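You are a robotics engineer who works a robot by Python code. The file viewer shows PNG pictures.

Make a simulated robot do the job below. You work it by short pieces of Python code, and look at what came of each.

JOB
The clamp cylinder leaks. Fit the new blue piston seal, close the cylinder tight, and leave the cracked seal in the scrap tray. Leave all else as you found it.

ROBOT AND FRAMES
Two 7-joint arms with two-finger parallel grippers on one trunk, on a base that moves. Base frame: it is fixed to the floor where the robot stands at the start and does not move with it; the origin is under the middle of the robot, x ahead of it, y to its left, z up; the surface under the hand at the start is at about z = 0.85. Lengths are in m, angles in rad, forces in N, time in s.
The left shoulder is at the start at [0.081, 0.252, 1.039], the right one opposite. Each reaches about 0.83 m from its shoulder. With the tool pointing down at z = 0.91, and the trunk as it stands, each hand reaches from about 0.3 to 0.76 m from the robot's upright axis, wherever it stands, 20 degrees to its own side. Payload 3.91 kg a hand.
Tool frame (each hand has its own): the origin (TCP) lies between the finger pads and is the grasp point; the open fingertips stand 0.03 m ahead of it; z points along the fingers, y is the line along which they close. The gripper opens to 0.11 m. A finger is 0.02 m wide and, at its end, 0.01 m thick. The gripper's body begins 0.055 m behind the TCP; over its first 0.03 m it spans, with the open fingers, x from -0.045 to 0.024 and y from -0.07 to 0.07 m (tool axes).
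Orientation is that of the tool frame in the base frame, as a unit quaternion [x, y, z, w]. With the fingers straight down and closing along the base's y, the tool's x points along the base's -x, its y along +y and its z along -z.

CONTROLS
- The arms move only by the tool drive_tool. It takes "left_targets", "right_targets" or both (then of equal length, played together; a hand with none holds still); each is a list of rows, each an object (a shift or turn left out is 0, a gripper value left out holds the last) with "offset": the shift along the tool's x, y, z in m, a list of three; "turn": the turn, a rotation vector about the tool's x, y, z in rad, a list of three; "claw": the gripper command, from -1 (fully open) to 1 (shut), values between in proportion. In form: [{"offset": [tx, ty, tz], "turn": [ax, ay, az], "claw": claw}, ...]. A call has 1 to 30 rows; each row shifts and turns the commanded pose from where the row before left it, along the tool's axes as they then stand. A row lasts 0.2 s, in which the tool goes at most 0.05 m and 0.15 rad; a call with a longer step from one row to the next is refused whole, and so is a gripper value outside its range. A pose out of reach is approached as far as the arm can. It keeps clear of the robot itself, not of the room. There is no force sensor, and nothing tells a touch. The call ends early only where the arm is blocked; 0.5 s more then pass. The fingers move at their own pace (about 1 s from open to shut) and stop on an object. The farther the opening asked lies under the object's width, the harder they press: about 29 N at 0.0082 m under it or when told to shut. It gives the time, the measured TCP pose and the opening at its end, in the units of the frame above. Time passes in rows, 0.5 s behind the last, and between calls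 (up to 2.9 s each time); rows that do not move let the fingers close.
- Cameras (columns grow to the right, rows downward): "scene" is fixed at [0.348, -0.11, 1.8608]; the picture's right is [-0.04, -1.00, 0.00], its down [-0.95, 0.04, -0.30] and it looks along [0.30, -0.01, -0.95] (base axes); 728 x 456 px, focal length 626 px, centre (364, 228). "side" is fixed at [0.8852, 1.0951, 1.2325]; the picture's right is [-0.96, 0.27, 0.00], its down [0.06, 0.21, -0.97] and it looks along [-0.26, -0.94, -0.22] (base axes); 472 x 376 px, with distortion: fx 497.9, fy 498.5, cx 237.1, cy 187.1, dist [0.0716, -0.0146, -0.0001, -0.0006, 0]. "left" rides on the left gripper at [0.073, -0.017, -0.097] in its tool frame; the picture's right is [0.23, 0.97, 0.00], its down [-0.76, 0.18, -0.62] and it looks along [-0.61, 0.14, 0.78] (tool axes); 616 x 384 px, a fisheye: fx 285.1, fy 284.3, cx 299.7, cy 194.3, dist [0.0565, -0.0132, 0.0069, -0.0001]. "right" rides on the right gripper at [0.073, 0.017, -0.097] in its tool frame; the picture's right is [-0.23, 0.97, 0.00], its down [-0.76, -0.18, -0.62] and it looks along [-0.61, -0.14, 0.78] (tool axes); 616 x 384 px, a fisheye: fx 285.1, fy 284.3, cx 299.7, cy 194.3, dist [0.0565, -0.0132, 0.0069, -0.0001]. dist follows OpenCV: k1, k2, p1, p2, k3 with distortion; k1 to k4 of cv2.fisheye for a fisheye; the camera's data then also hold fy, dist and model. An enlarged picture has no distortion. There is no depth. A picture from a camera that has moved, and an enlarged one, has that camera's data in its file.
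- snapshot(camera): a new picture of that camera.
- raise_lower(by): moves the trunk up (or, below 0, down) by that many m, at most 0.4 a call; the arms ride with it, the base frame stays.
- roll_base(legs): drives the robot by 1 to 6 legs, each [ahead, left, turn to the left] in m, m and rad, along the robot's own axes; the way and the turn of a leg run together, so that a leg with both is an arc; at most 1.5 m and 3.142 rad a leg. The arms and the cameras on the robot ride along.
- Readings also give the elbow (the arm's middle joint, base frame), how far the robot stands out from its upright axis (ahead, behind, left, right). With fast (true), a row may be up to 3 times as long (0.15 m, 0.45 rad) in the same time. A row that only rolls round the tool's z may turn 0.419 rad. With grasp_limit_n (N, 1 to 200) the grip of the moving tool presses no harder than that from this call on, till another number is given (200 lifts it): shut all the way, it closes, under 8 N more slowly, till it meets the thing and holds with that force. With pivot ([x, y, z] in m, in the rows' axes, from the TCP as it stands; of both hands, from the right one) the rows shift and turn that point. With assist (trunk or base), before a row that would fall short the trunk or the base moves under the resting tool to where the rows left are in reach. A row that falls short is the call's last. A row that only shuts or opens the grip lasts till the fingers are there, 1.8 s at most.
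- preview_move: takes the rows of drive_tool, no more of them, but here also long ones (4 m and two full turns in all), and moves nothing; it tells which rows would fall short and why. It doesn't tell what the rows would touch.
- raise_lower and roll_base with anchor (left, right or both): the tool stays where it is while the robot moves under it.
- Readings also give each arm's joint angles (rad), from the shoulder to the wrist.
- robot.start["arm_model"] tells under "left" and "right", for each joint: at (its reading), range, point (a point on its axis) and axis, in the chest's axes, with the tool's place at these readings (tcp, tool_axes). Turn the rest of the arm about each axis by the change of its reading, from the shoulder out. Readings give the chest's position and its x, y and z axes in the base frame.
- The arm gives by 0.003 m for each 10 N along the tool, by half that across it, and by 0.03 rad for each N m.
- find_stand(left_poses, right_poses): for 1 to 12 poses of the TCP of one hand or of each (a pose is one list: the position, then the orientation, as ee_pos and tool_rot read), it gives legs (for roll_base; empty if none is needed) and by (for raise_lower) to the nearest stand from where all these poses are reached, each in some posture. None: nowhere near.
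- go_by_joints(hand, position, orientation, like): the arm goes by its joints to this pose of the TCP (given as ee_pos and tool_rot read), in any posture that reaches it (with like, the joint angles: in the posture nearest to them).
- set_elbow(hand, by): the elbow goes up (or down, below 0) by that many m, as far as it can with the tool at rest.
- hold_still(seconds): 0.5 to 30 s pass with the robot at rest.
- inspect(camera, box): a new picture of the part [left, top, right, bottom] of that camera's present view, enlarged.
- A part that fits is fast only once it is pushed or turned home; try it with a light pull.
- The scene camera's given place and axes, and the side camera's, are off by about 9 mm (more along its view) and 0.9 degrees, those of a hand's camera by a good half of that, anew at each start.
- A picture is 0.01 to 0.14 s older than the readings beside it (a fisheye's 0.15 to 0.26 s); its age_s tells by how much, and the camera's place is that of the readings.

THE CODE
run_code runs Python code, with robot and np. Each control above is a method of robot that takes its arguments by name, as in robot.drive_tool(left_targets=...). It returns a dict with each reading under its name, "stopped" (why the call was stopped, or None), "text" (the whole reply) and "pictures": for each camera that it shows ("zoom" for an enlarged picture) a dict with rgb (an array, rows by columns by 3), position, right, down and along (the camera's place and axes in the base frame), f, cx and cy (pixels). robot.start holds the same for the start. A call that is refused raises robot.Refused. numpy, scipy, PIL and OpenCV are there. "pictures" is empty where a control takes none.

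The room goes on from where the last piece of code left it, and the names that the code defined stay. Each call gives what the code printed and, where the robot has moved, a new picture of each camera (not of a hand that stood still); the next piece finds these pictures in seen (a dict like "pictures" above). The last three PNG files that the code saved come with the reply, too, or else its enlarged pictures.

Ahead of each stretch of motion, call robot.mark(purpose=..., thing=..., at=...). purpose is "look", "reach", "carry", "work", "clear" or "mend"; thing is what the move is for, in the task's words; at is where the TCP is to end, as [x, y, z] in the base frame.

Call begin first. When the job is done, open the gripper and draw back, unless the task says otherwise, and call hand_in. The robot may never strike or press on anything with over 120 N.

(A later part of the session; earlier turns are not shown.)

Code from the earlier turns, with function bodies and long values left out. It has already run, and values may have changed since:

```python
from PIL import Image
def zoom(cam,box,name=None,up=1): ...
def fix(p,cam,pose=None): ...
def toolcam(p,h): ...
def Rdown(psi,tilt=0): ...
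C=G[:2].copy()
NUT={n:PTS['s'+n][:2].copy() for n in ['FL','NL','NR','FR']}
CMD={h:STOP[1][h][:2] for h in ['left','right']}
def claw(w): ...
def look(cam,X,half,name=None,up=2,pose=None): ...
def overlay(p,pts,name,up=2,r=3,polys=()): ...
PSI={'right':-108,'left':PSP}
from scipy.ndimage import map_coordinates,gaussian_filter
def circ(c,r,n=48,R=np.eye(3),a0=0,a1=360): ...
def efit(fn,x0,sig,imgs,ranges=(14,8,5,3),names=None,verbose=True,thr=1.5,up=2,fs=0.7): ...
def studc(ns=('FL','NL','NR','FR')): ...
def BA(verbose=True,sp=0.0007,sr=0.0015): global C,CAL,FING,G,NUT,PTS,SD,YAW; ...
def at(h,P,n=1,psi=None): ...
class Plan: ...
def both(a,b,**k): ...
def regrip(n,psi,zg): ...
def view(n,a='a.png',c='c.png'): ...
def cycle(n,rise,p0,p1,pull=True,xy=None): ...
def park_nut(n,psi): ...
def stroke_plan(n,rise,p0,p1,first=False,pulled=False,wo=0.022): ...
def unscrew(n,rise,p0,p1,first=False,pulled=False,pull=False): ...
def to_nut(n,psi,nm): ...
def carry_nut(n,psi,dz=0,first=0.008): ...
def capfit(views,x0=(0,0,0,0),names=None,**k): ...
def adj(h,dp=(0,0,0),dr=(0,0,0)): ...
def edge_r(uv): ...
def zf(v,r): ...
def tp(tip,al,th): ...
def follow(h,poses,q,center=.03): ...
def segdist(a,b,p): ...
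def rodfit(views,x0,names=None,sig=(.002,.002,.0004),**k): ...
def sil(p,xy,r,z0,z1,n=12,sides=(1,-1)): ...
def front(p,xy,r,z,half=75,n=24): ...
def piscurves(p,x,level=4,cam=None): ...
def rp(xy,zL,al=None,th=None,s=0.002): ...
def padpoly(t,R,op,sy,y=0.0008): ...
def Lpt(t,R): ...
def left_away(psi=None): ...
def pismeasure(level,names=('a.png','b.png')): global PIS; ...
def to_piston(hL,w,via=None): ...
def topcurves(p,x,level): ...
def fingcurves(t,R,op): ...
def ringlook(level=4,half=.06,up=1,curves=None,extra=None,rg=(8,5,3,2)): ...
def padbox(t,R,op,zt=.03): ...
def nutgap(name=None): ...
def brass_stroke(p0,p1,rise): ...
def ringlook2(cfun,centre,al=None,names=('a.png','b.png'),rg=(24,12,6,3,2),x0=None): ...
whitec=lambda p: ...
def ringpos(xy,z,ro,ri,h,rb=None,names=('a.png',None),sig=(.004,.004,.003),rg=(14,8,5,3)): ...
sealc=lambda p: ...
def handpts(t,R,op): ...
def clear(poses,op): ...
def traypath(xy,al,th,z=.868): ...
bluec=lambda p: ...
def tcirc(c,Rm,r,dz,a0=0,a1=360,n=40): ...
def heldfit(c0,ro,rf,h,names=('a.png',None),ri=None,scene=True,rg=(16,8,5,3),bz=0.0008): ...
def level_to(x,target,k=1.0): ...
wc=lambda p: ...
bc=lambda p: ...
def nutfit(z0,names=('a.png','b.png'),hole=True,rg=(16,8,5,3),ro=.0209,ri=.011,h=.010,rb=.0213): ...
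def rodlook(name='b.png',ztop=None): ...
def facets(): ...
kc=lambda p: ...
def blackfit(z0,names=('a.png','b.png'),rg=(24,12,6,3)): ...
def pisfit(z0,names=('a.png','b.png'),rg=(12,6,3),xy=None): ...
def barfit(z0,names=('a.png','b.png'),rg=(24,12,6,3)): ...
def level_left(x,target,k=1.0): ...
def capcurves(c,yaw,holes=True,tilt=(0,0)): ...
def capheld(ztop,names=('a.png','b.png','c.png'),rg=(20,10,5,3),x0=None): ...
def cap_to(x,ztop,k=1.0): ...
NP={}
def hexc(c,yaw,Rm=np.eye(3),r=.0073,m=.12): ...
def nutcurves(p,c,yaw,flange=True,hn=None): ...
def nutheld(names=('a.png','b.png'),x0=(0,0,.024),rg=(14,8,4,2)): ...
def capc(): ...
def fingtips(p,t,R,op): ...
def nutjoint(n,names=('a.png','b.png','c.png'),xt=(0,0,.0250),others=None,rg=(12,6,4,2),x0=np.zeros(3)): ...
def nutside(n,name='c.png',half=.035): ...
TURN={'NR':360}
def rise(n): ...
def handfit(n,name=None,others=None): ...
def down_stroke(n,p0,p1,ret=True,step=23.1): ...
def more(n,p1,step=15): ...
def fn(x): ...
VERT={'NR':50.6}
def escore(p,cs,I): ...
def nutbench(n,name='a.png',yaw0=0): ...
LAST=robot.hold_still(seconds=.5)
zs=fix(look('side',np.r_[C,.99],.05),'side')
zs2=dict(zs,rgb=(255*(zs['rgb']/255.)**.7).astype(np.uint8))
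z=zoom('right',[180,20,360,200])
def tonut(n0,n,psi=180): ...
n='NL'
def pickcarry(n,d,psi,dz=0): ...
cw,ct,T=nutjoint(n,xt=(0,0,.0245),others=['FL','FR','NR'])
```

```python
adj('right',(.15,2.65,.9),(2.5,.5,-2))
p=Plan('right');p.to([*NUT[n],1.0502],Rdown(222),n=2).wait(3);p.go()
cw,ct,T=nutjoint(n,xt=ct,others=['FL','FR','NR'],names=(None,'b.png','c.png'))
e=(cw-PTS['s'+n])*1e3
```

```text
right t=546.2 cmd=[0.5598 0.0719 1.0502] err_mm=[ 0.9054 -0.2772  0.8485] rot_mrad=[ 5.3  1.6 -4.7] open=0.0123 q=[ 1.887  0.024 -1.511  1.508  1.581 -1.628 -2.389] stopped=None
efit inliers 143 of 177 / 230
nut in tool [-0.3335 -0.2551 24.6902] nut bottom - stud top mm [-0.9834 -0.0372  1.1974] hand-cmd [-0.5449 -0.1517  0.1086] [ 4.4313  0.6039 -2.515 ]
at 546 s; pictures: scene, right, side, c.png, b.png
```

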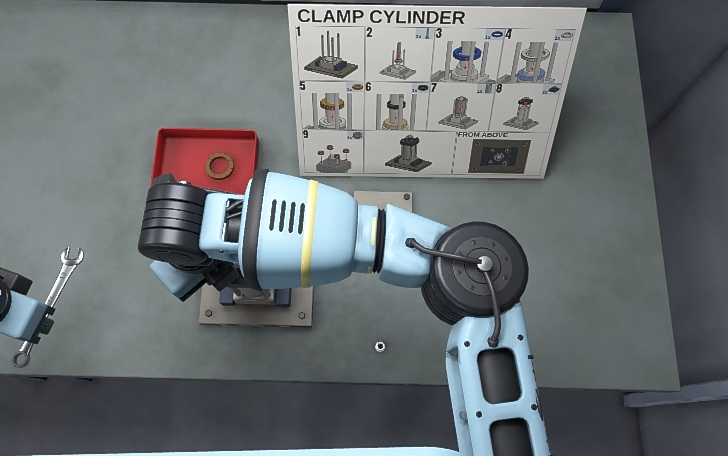

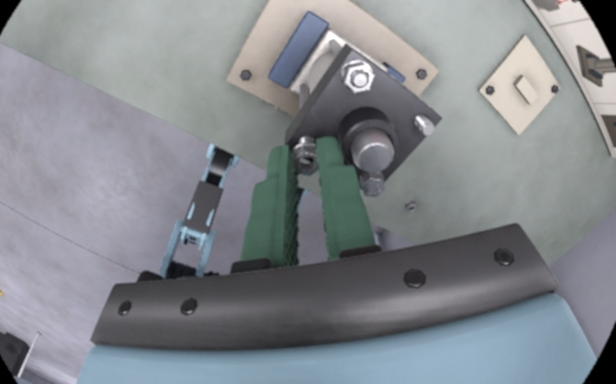

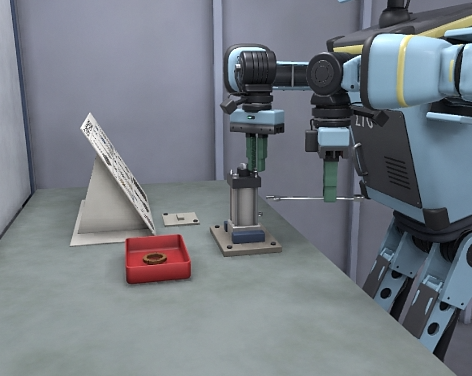

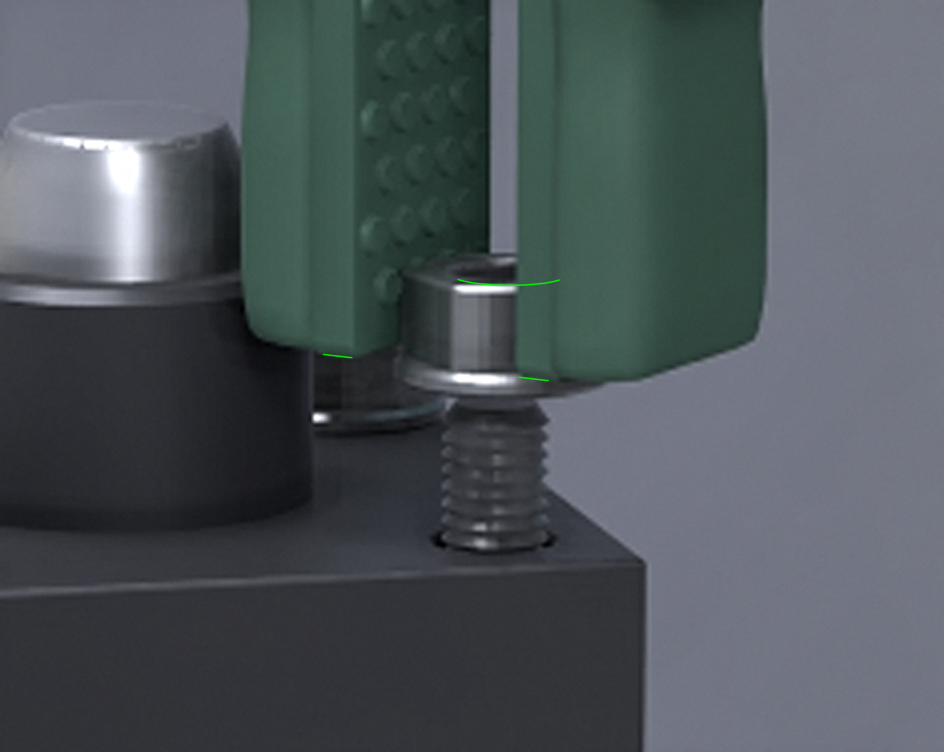

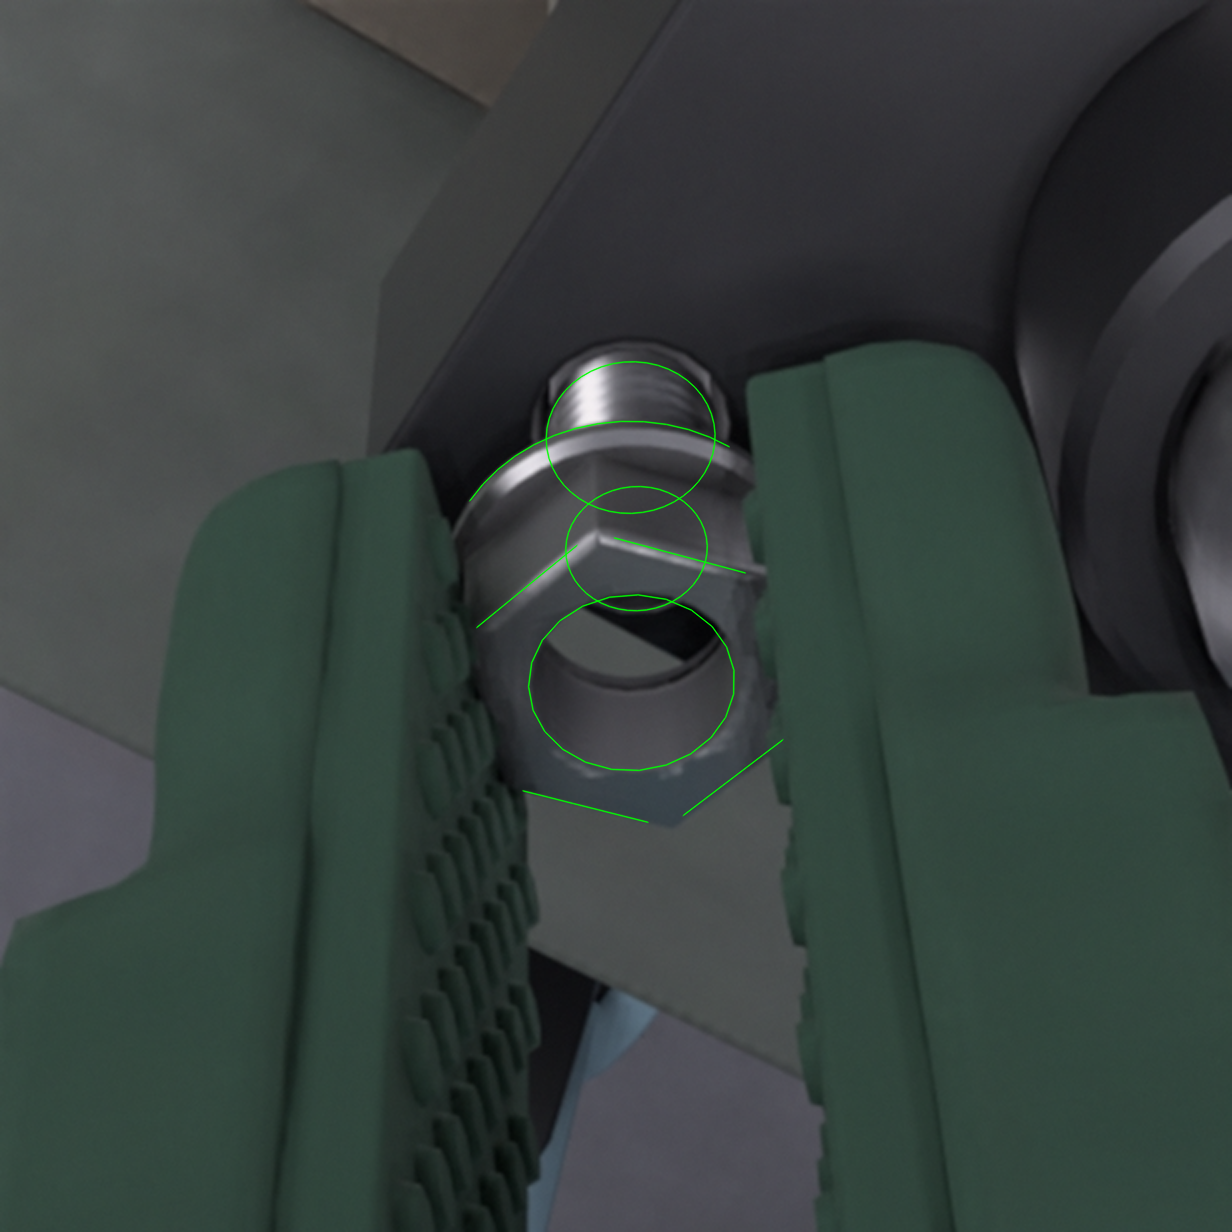

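```python
adj('right',(-.9,-.1,0))
p=Plan('right');p.to([*NUT[n],1.0498],n=1).to([*NUT[n],1.0426],n=3).wait(3);p.go()
cw,ct,T=nutjoint(n,xt=ct,others=['FL','FR','NR'],names=(None,None,'c.png'));print('above cap',cw[2]-1.0057)
if abs(cw[2]-1.0057-.005)<.0012:
    robot.mark(purpose='work',thing='cap nut',at=[*NUT[n],1.042])
    TURN[n]=0;more(n,-78,23.1)
    zs=nutside(n,'b.png',half=.025)
```

```text
right t=547.7 cmd=[0.5598 0.0719 1.0426] err_mm=[0.1956 0.0387 0.6555] rot_mrad=[ 3.   3.3 -2.7] open=0.0123 q=[ 1.874  0.023 -1.518  1.503  1.573 -1.621 -2.396] stopped=None
efit inliers 123 of 167 / 230
nut in tool [ 0.1858 -0.0476 24.0116] nut bottom - stud top mm [ 0.2247 -0.0559 -5.6166] hand-cmd [ 0.1548 -0.1715  0.2169] [-1.3558  1.1222 -1.0269]
above cap 0.0046049549293532
NL 300 psi -78 err [ 1.1979 -2.0887  0.3342] yaw err 0.3 0.0123 q7 2.838
at 551 s; pictures: scene, right, side, c.png, b.png
```

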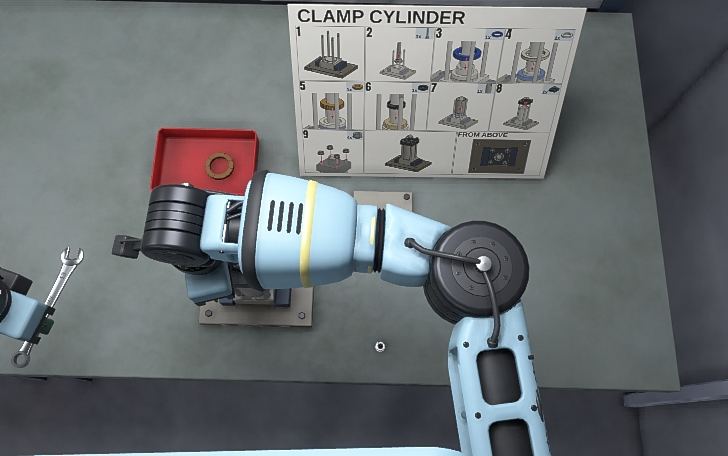

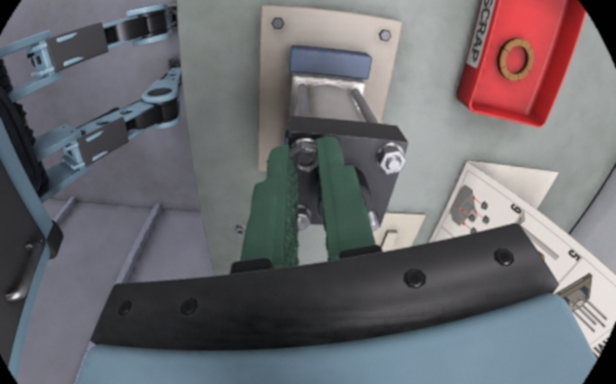

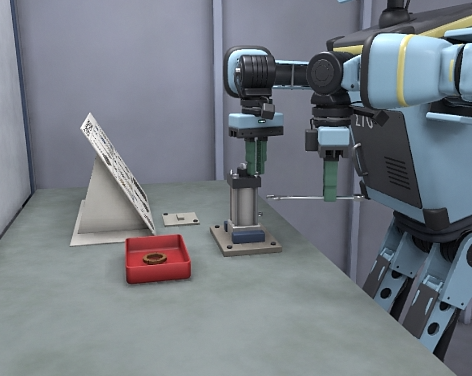

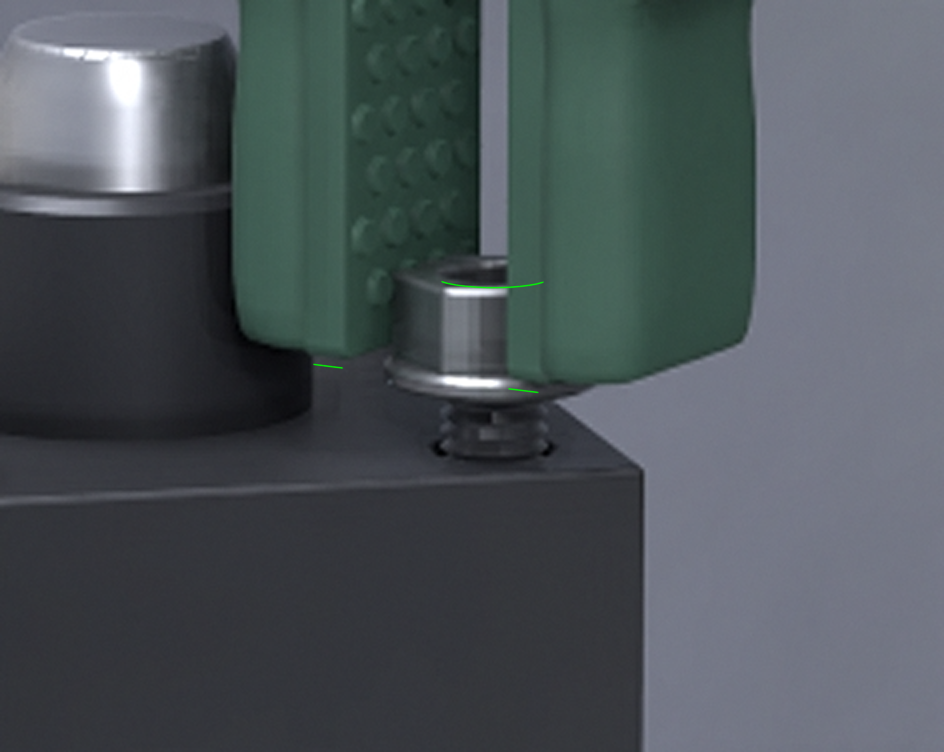

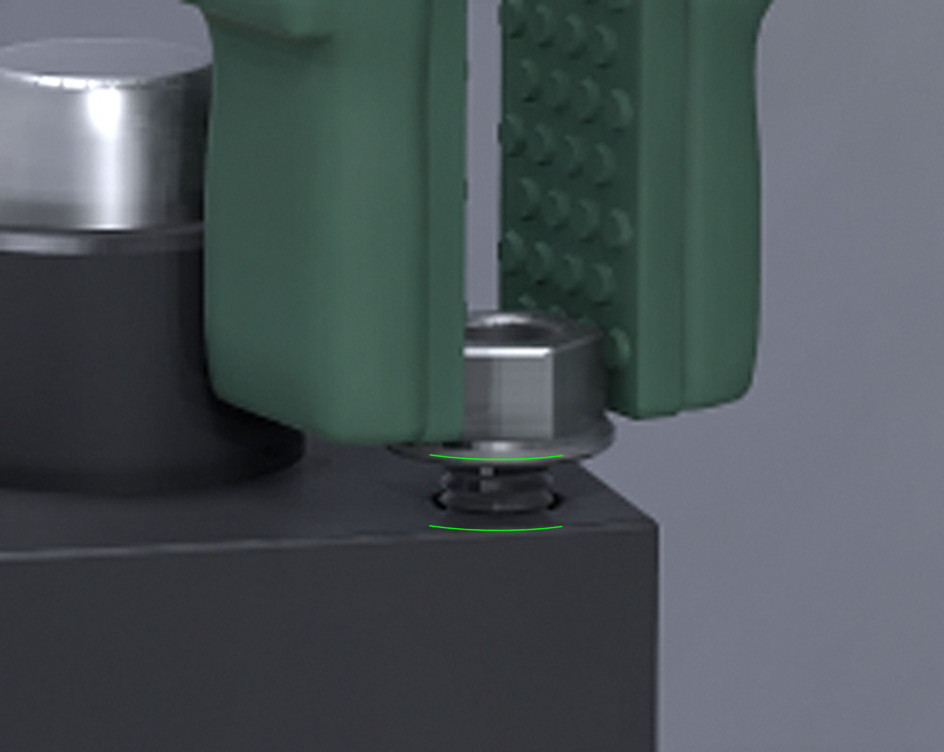

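```python
adj('right',(.4,-.9,-.3))
for i in range(4): down_stroke(n,162,-78,step=22)
zs=nutside(n,half=.025)
```

```text
NL 540 grip err [ 1.016   0.4863 -0.3588] 0.0123 end err [-0.2324 -2.774  -0.5159] yaw err -4.5 0.0123 q7 2.847 557.7
NL 780 grip err [ 0.5148 -0.8032  0.7445] 0.0123 end err [ 1.0157 -1.0919 -0.817 ] yaw err -2.8 0.0123 q7 2.836 564.5
NL 1020 grip err [ 0.9745 -0.621  -0.0781] 0.0123 end err [ 1.0369 -0.4708 -1.3202] yaw err -6.9 0.0123 q7 2.834 571.5
NL 1260 grip err [ 0.14    0.9944 -1.805 ] 0.0123 end err [ 0.1786 -1.5975 -2.8185] yaw err 0.4 0.0123 q7 2.826 578.5
at 578 s; pictures: scene, side, c.png
```

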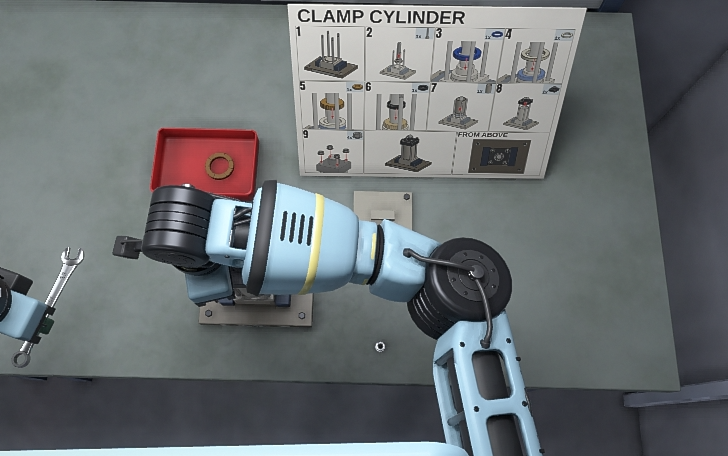

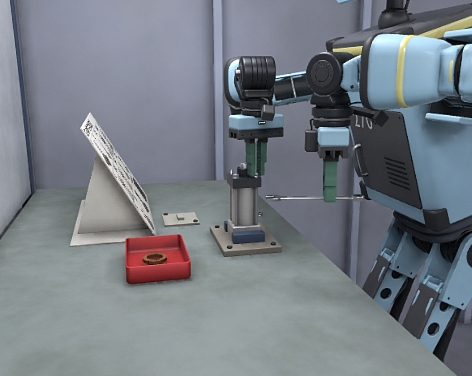

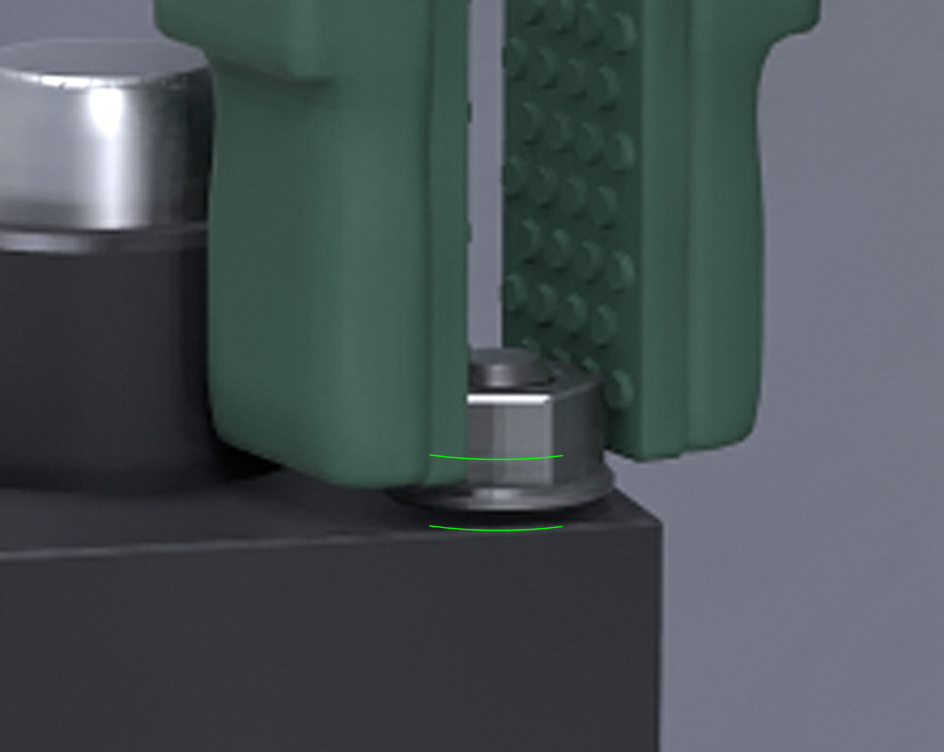

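```python
adj('right',(.3,-.2,-.8))
down_stroke(n,162,-18,step=22.5)
if LAST['right_opening']<.0127: more(n,-42,12)
zs=nutside(n,half=.025)
def vertheld(name='a.png'):
    z=zoom('right',[255,110,355,210]);p=toolcam(z,'right');I=gaussian_filter(np.sqrt(z['rgb'].astype(float).mean(2))*16,1.2)
    cv=lambda x:[hexc(x[:3],x[3],r=.0073)[k] for k in(0,2,3,5)]+[circ(x[:3],.0043,24)]
    G=[(escore(p,cv(np.r_[a,b,.0248,y]),I),a,b,y) for a in np.arange(-.002,.0026,.0003) for b in(-.0003,0,.0003) for y in np.radians(np.arange(-20,6,2))]
    s,a,b,y=max(G);x=efit(lambda x:[(p,cv(x))],np.r_[a,b,.0248,y],(.002,.0005,.0005,.1),[z],names=[name],ranges=(5,3,2))
    v=(PSI['right']-np.degrees(x[3]))%60;print('nut in tool',x[:3]*1e3,np.degrees(x[3]),'vertex',v);return v
VERT[n]=vertheld()
```

```text
NL 1440 grip err [ 0.8778 -0.4879 -0.927 ] 0.0123 end err [ 1.4189  0.2721 -0.519 ] yaw err -1.3 0.0123 q7 1.784 584.9
NL 1464 psi -42 err [ 1.3648 -0.4468 -1.3231] yaw err 7.1 0.0127 q7 2.203
efit inliers 24 of 30 / 48
nut in tool [ 1.1703 -0.0682 24.8851] -9.208521676554364 vertex 27.208521676554362
at 586 s; pictures: scene, right, side, c.png, a.png
```

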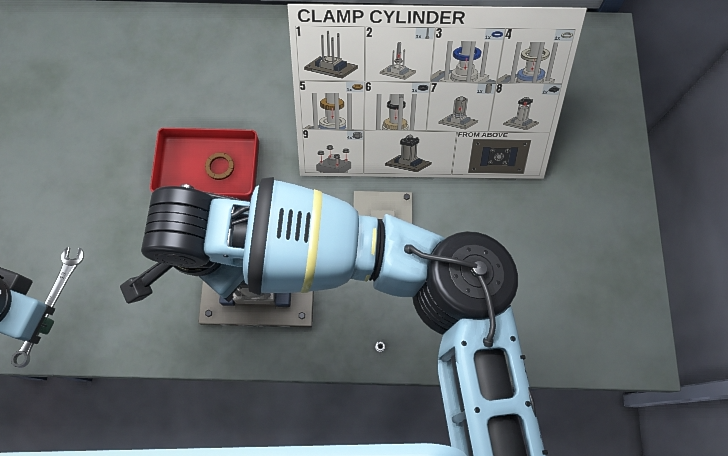

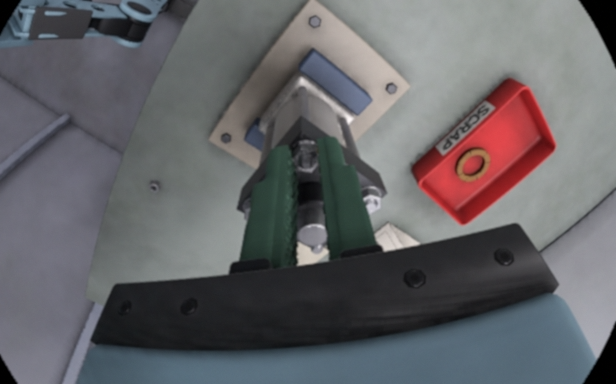

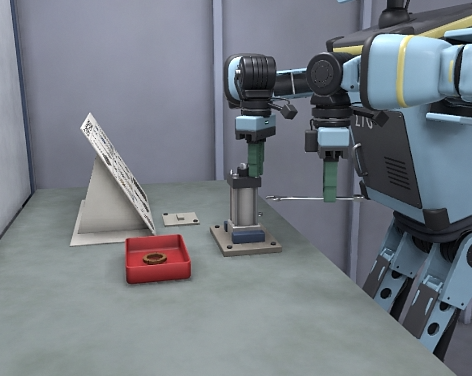

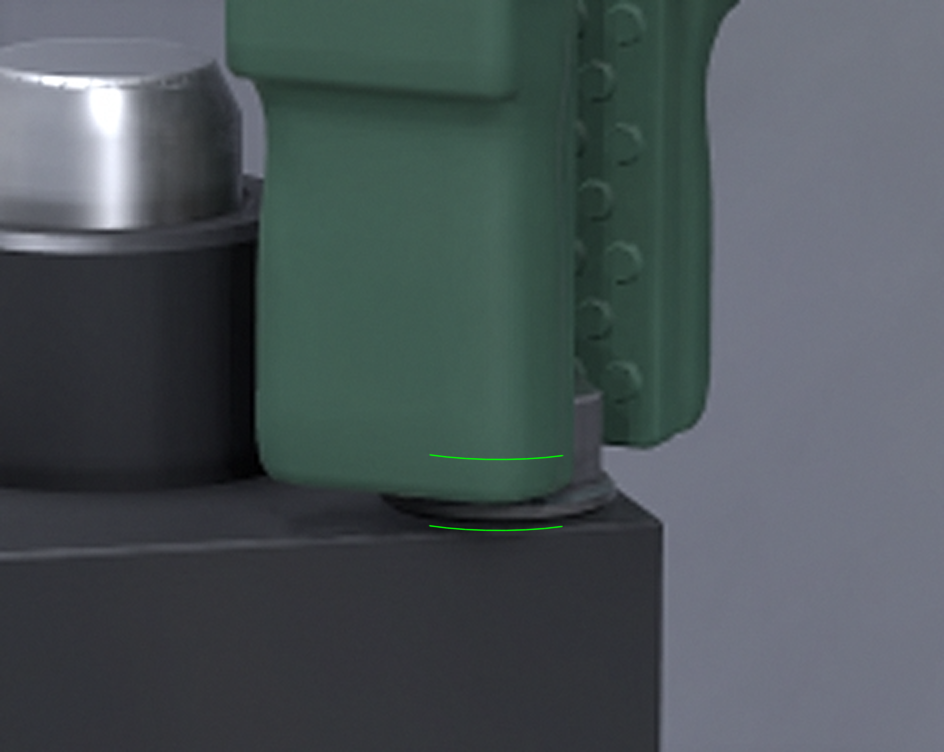

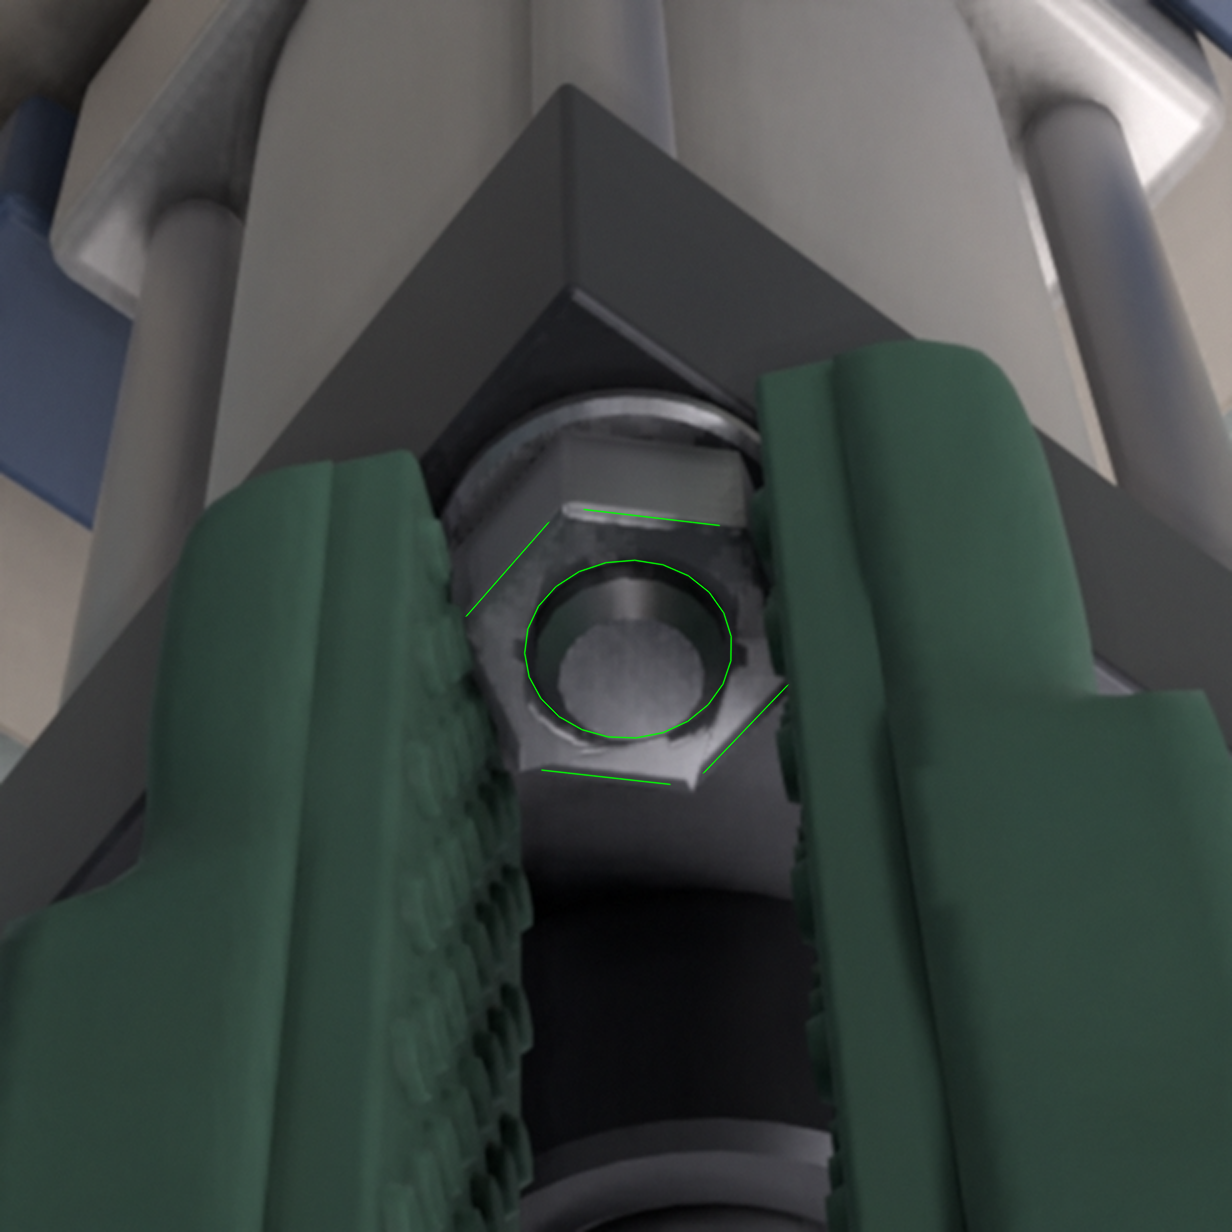

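```python
tonut('NL','FR',120);n='FR'
x,T=nutbench(n)
```

```text
right t=592.8 cmd=[ 0.4807 -0.1468  0.897 ] err_mm=[ 0.1859 -0.3117  0.3765] rot_mrad=[ 1.6 -1.   0.1] open=0.0236 q=[ 1.559  0.716 -1.648  2.175  1.21  -1.475 -0.613] stopped=None
efit inliers 32 of 62 / 76
nut [ 0.4803 -0.1467] -0.3837011103365335 nut - hand mm [-0.5881  0.2312] hand z 0.8972575482630871 T-cmd [ 0.1397 -0.1275  0.2575]
at 593 s; pictures: scene, right, side, a.png
```

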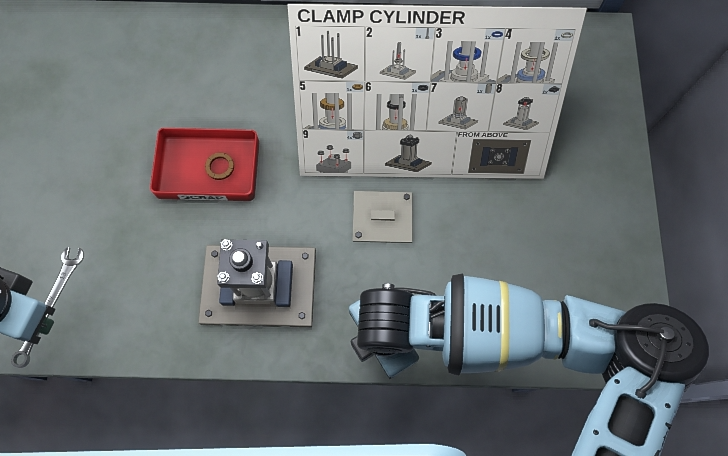

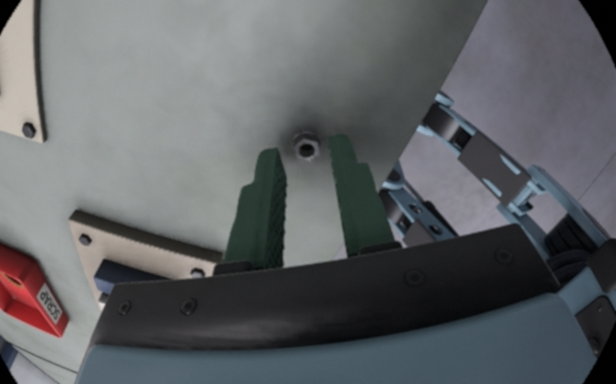

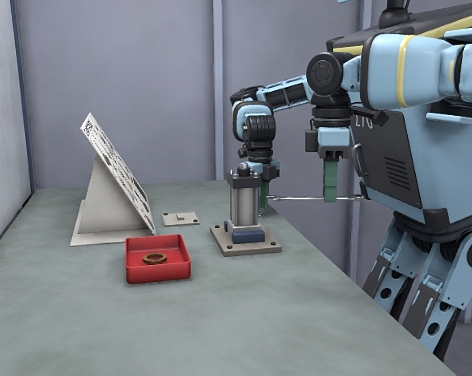

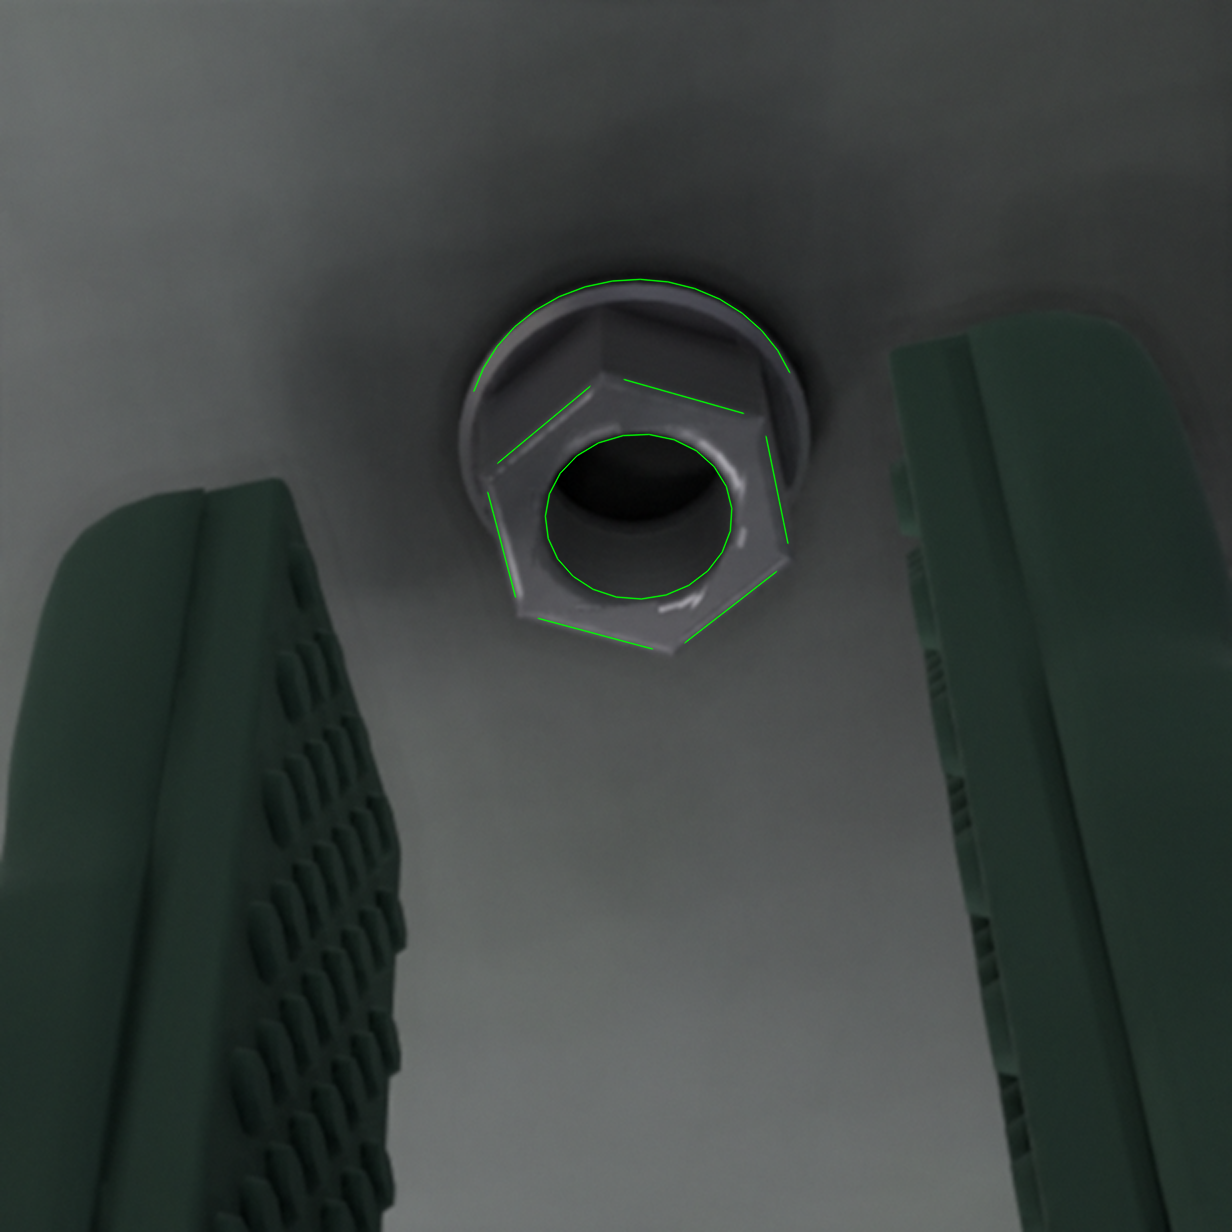

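```python
xy=CMD['right'][0][:2]+np.array([-.55,.25])*1e-3
robot.mark(purpose='reach',thing='cap nut',at=[*xy,.8826])
p=Plan('right');p.to([*xy,.8824],n=2).grip(1);p.go()
assert .011<LAST['right_opening']<.0135
robot.mark(purpose='carry',thing='cap nut',at=[*NUT[n],1.043])
p=Plan('right');p.up(.02,n=1).yaw_to([.53,-.11,1.03],165).yaw_to([.575,-.04,1.085],197).yaw_to([*NUT[n],1.075],222).to([*NUT[n],1.0548],n=2).wait(3);p.go()
cw,ct,T=nutjoint(n,xt=(0,0,.0245),others=['FL','NL','NR'])
```

```text
right t=594.1 cmd=[ 0.4802 -0.1466  0.8824] err_mm=[1.5581 0.1945 1.7097] rot_mrad=[ 0.1 -0.3 -0. ] open=0.0121 q=[ 1.534  0.707 -1.662  2.15   1.178 -1.456 -0.62 ] stopped=None
right t=598.2 cmd=[0.604  0.0232 1.0548] err_mm=[ 0.5638 -1.1501  0.3995] rot_mrad=[-1.3  3.5 -4.5] open=0.0121 q=[ 1.885  0.131 -1.489  1.466  1.574 -1.656 -2.539] stopped=None
efit inliers 120 of 165 / 230
nut in tool [-0.3944 -0.0309 24.8711] nut bottom - stud top mm [-0.0617 -0.4152  5.7951] hand-cmd [ 0.3478 -0.165   0.2866] [-0.3433  2.8243 -5.9762]
at 598 s; pictures: scene, right, side, a.png, c.png, b.png
```

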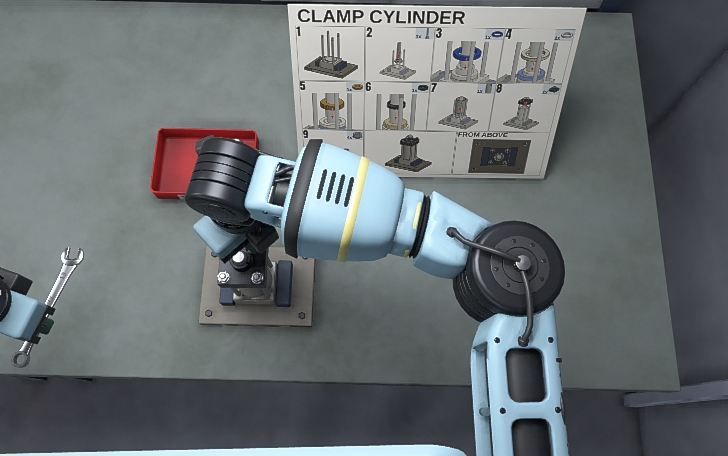

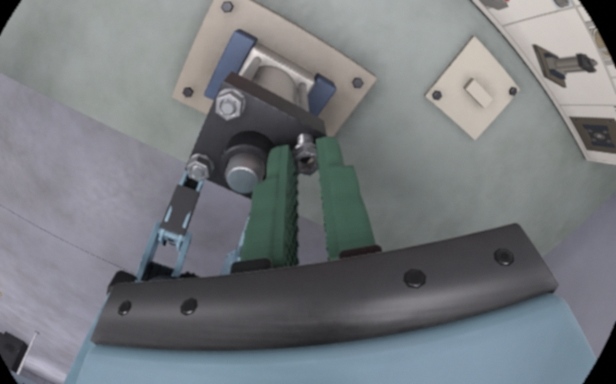

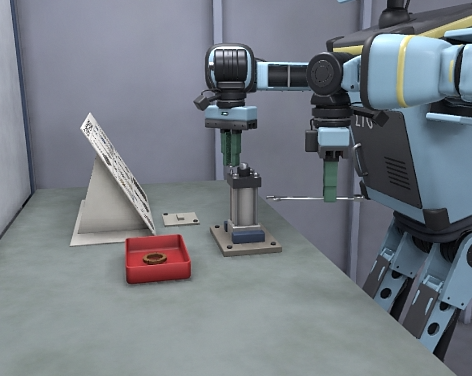

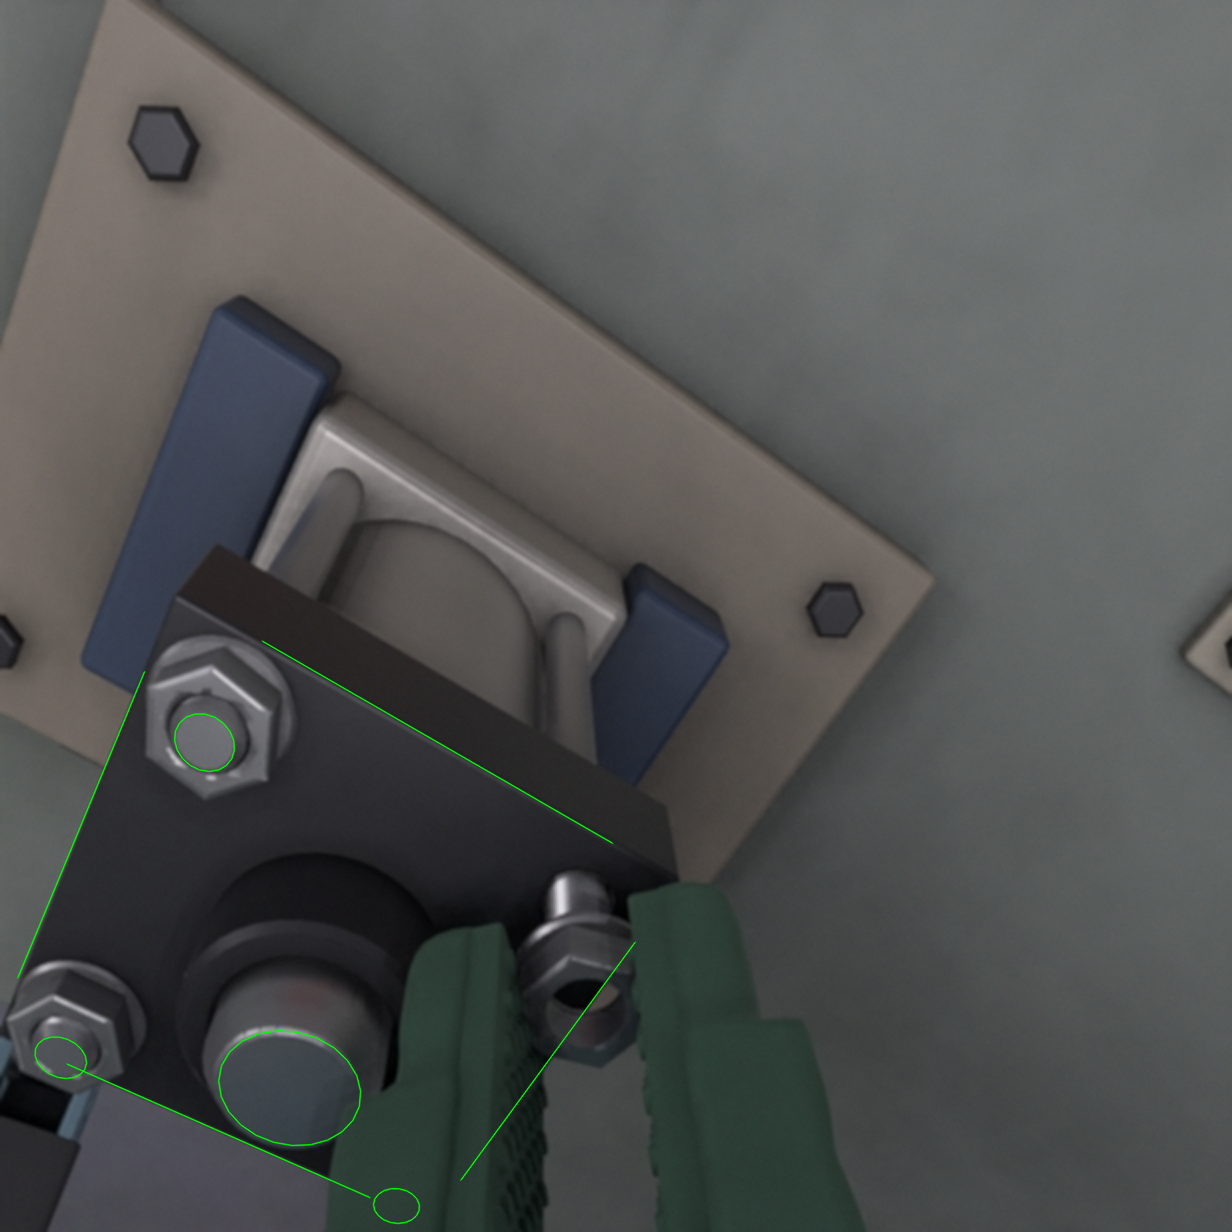

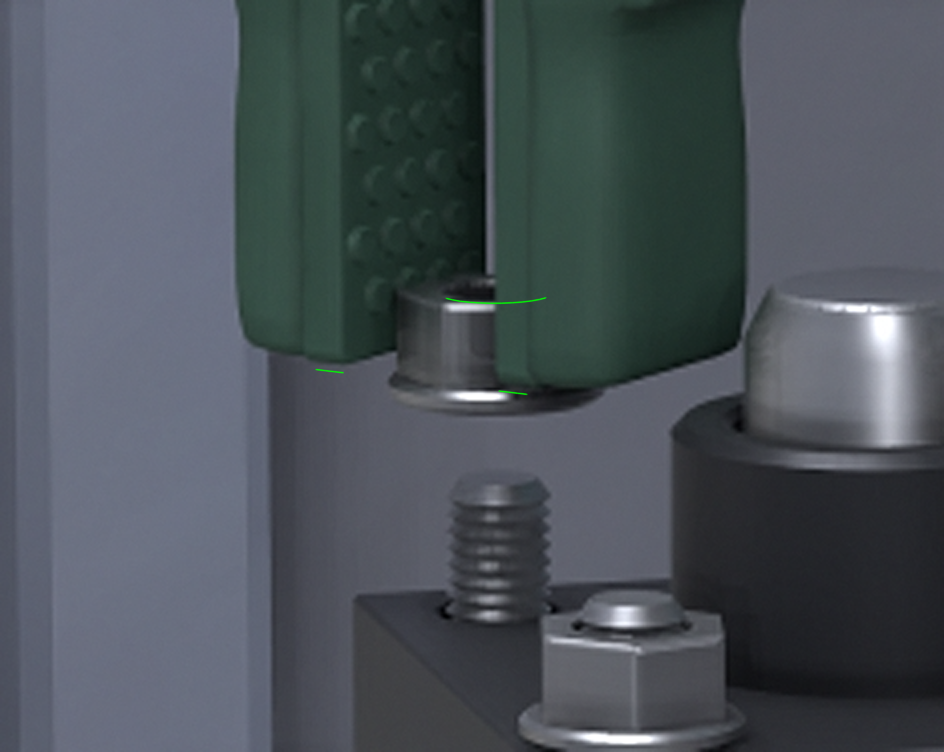

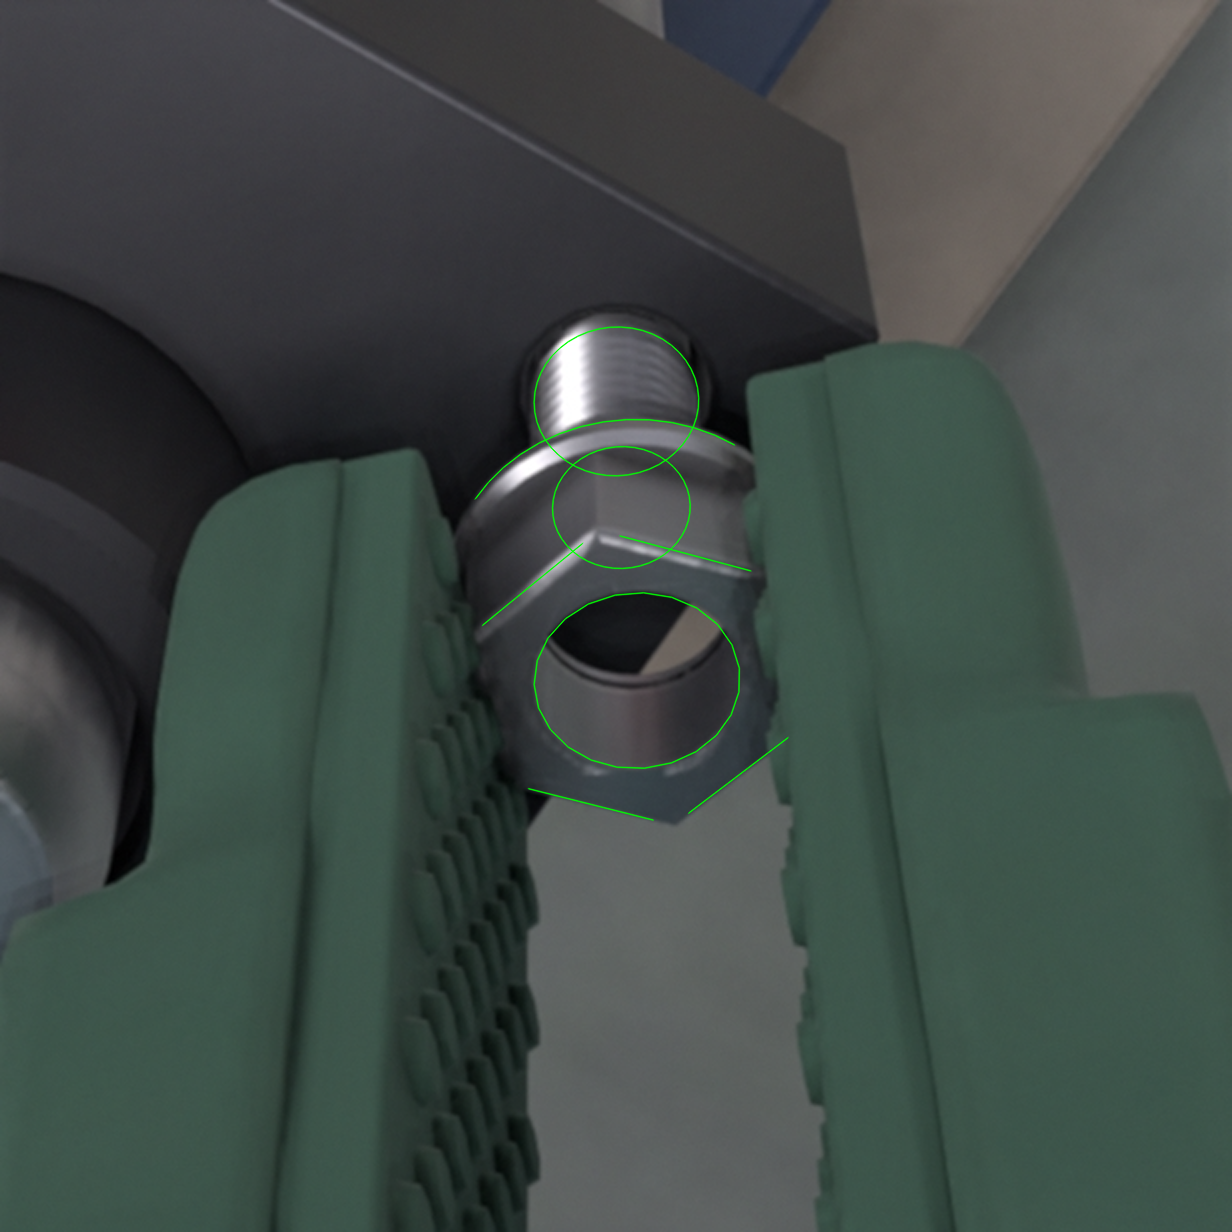

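```python
adj('right',(.05,-.4,0))
p=Plan('right');p.to([*NUT[n],1.0505],n=1).to([*NUT[n],1.0427],n=3).wait(3);p.go()
cw,ct,T=nutjoint(n,xt=ct,others=['FL','NL','NR'],names=(None,None,'c.png'));print('above cap',cw[2]-1.0057)
if abs(cw[2]-1.0057-.005)<.0012:
    robot.mark(purpose='work',thing='cap nut',at=[*NUT[n],1.042])
    TURN[n]=0;more(n,-78,23.1)
    zs=nutside(n,'b.png',half=.025)
```

```text
right t=599.7 cmd=[0.604  0.0232 1.0427] err_mm=[-0.2667 -0.1728  1.1887] rot_mrad=[ 1.2  2.5 -4.9] open=0.0121 q=[ 1.866  0.131 -1.497  1.466  1.557 -1.641 -2.538] stopped=None
efit inliers 120 of 162 / 230
nut in tool [-0.148   0.0014 24.767 ] nut bottom - stud top mm [ 0.1849  0.4131 -5.6426] hand-cmd [0.4238 0.4334 0.8454] [ 2.3717  3.8935 -4.9604]
above cap 0.004578941034892203
FR 300 psi -78 err [0.1385 2.7192 0.8331] yaw err 0.0 0.0121 q7 2.697
at 603 s; pictures: scene, right, side, c.png, b.png
```

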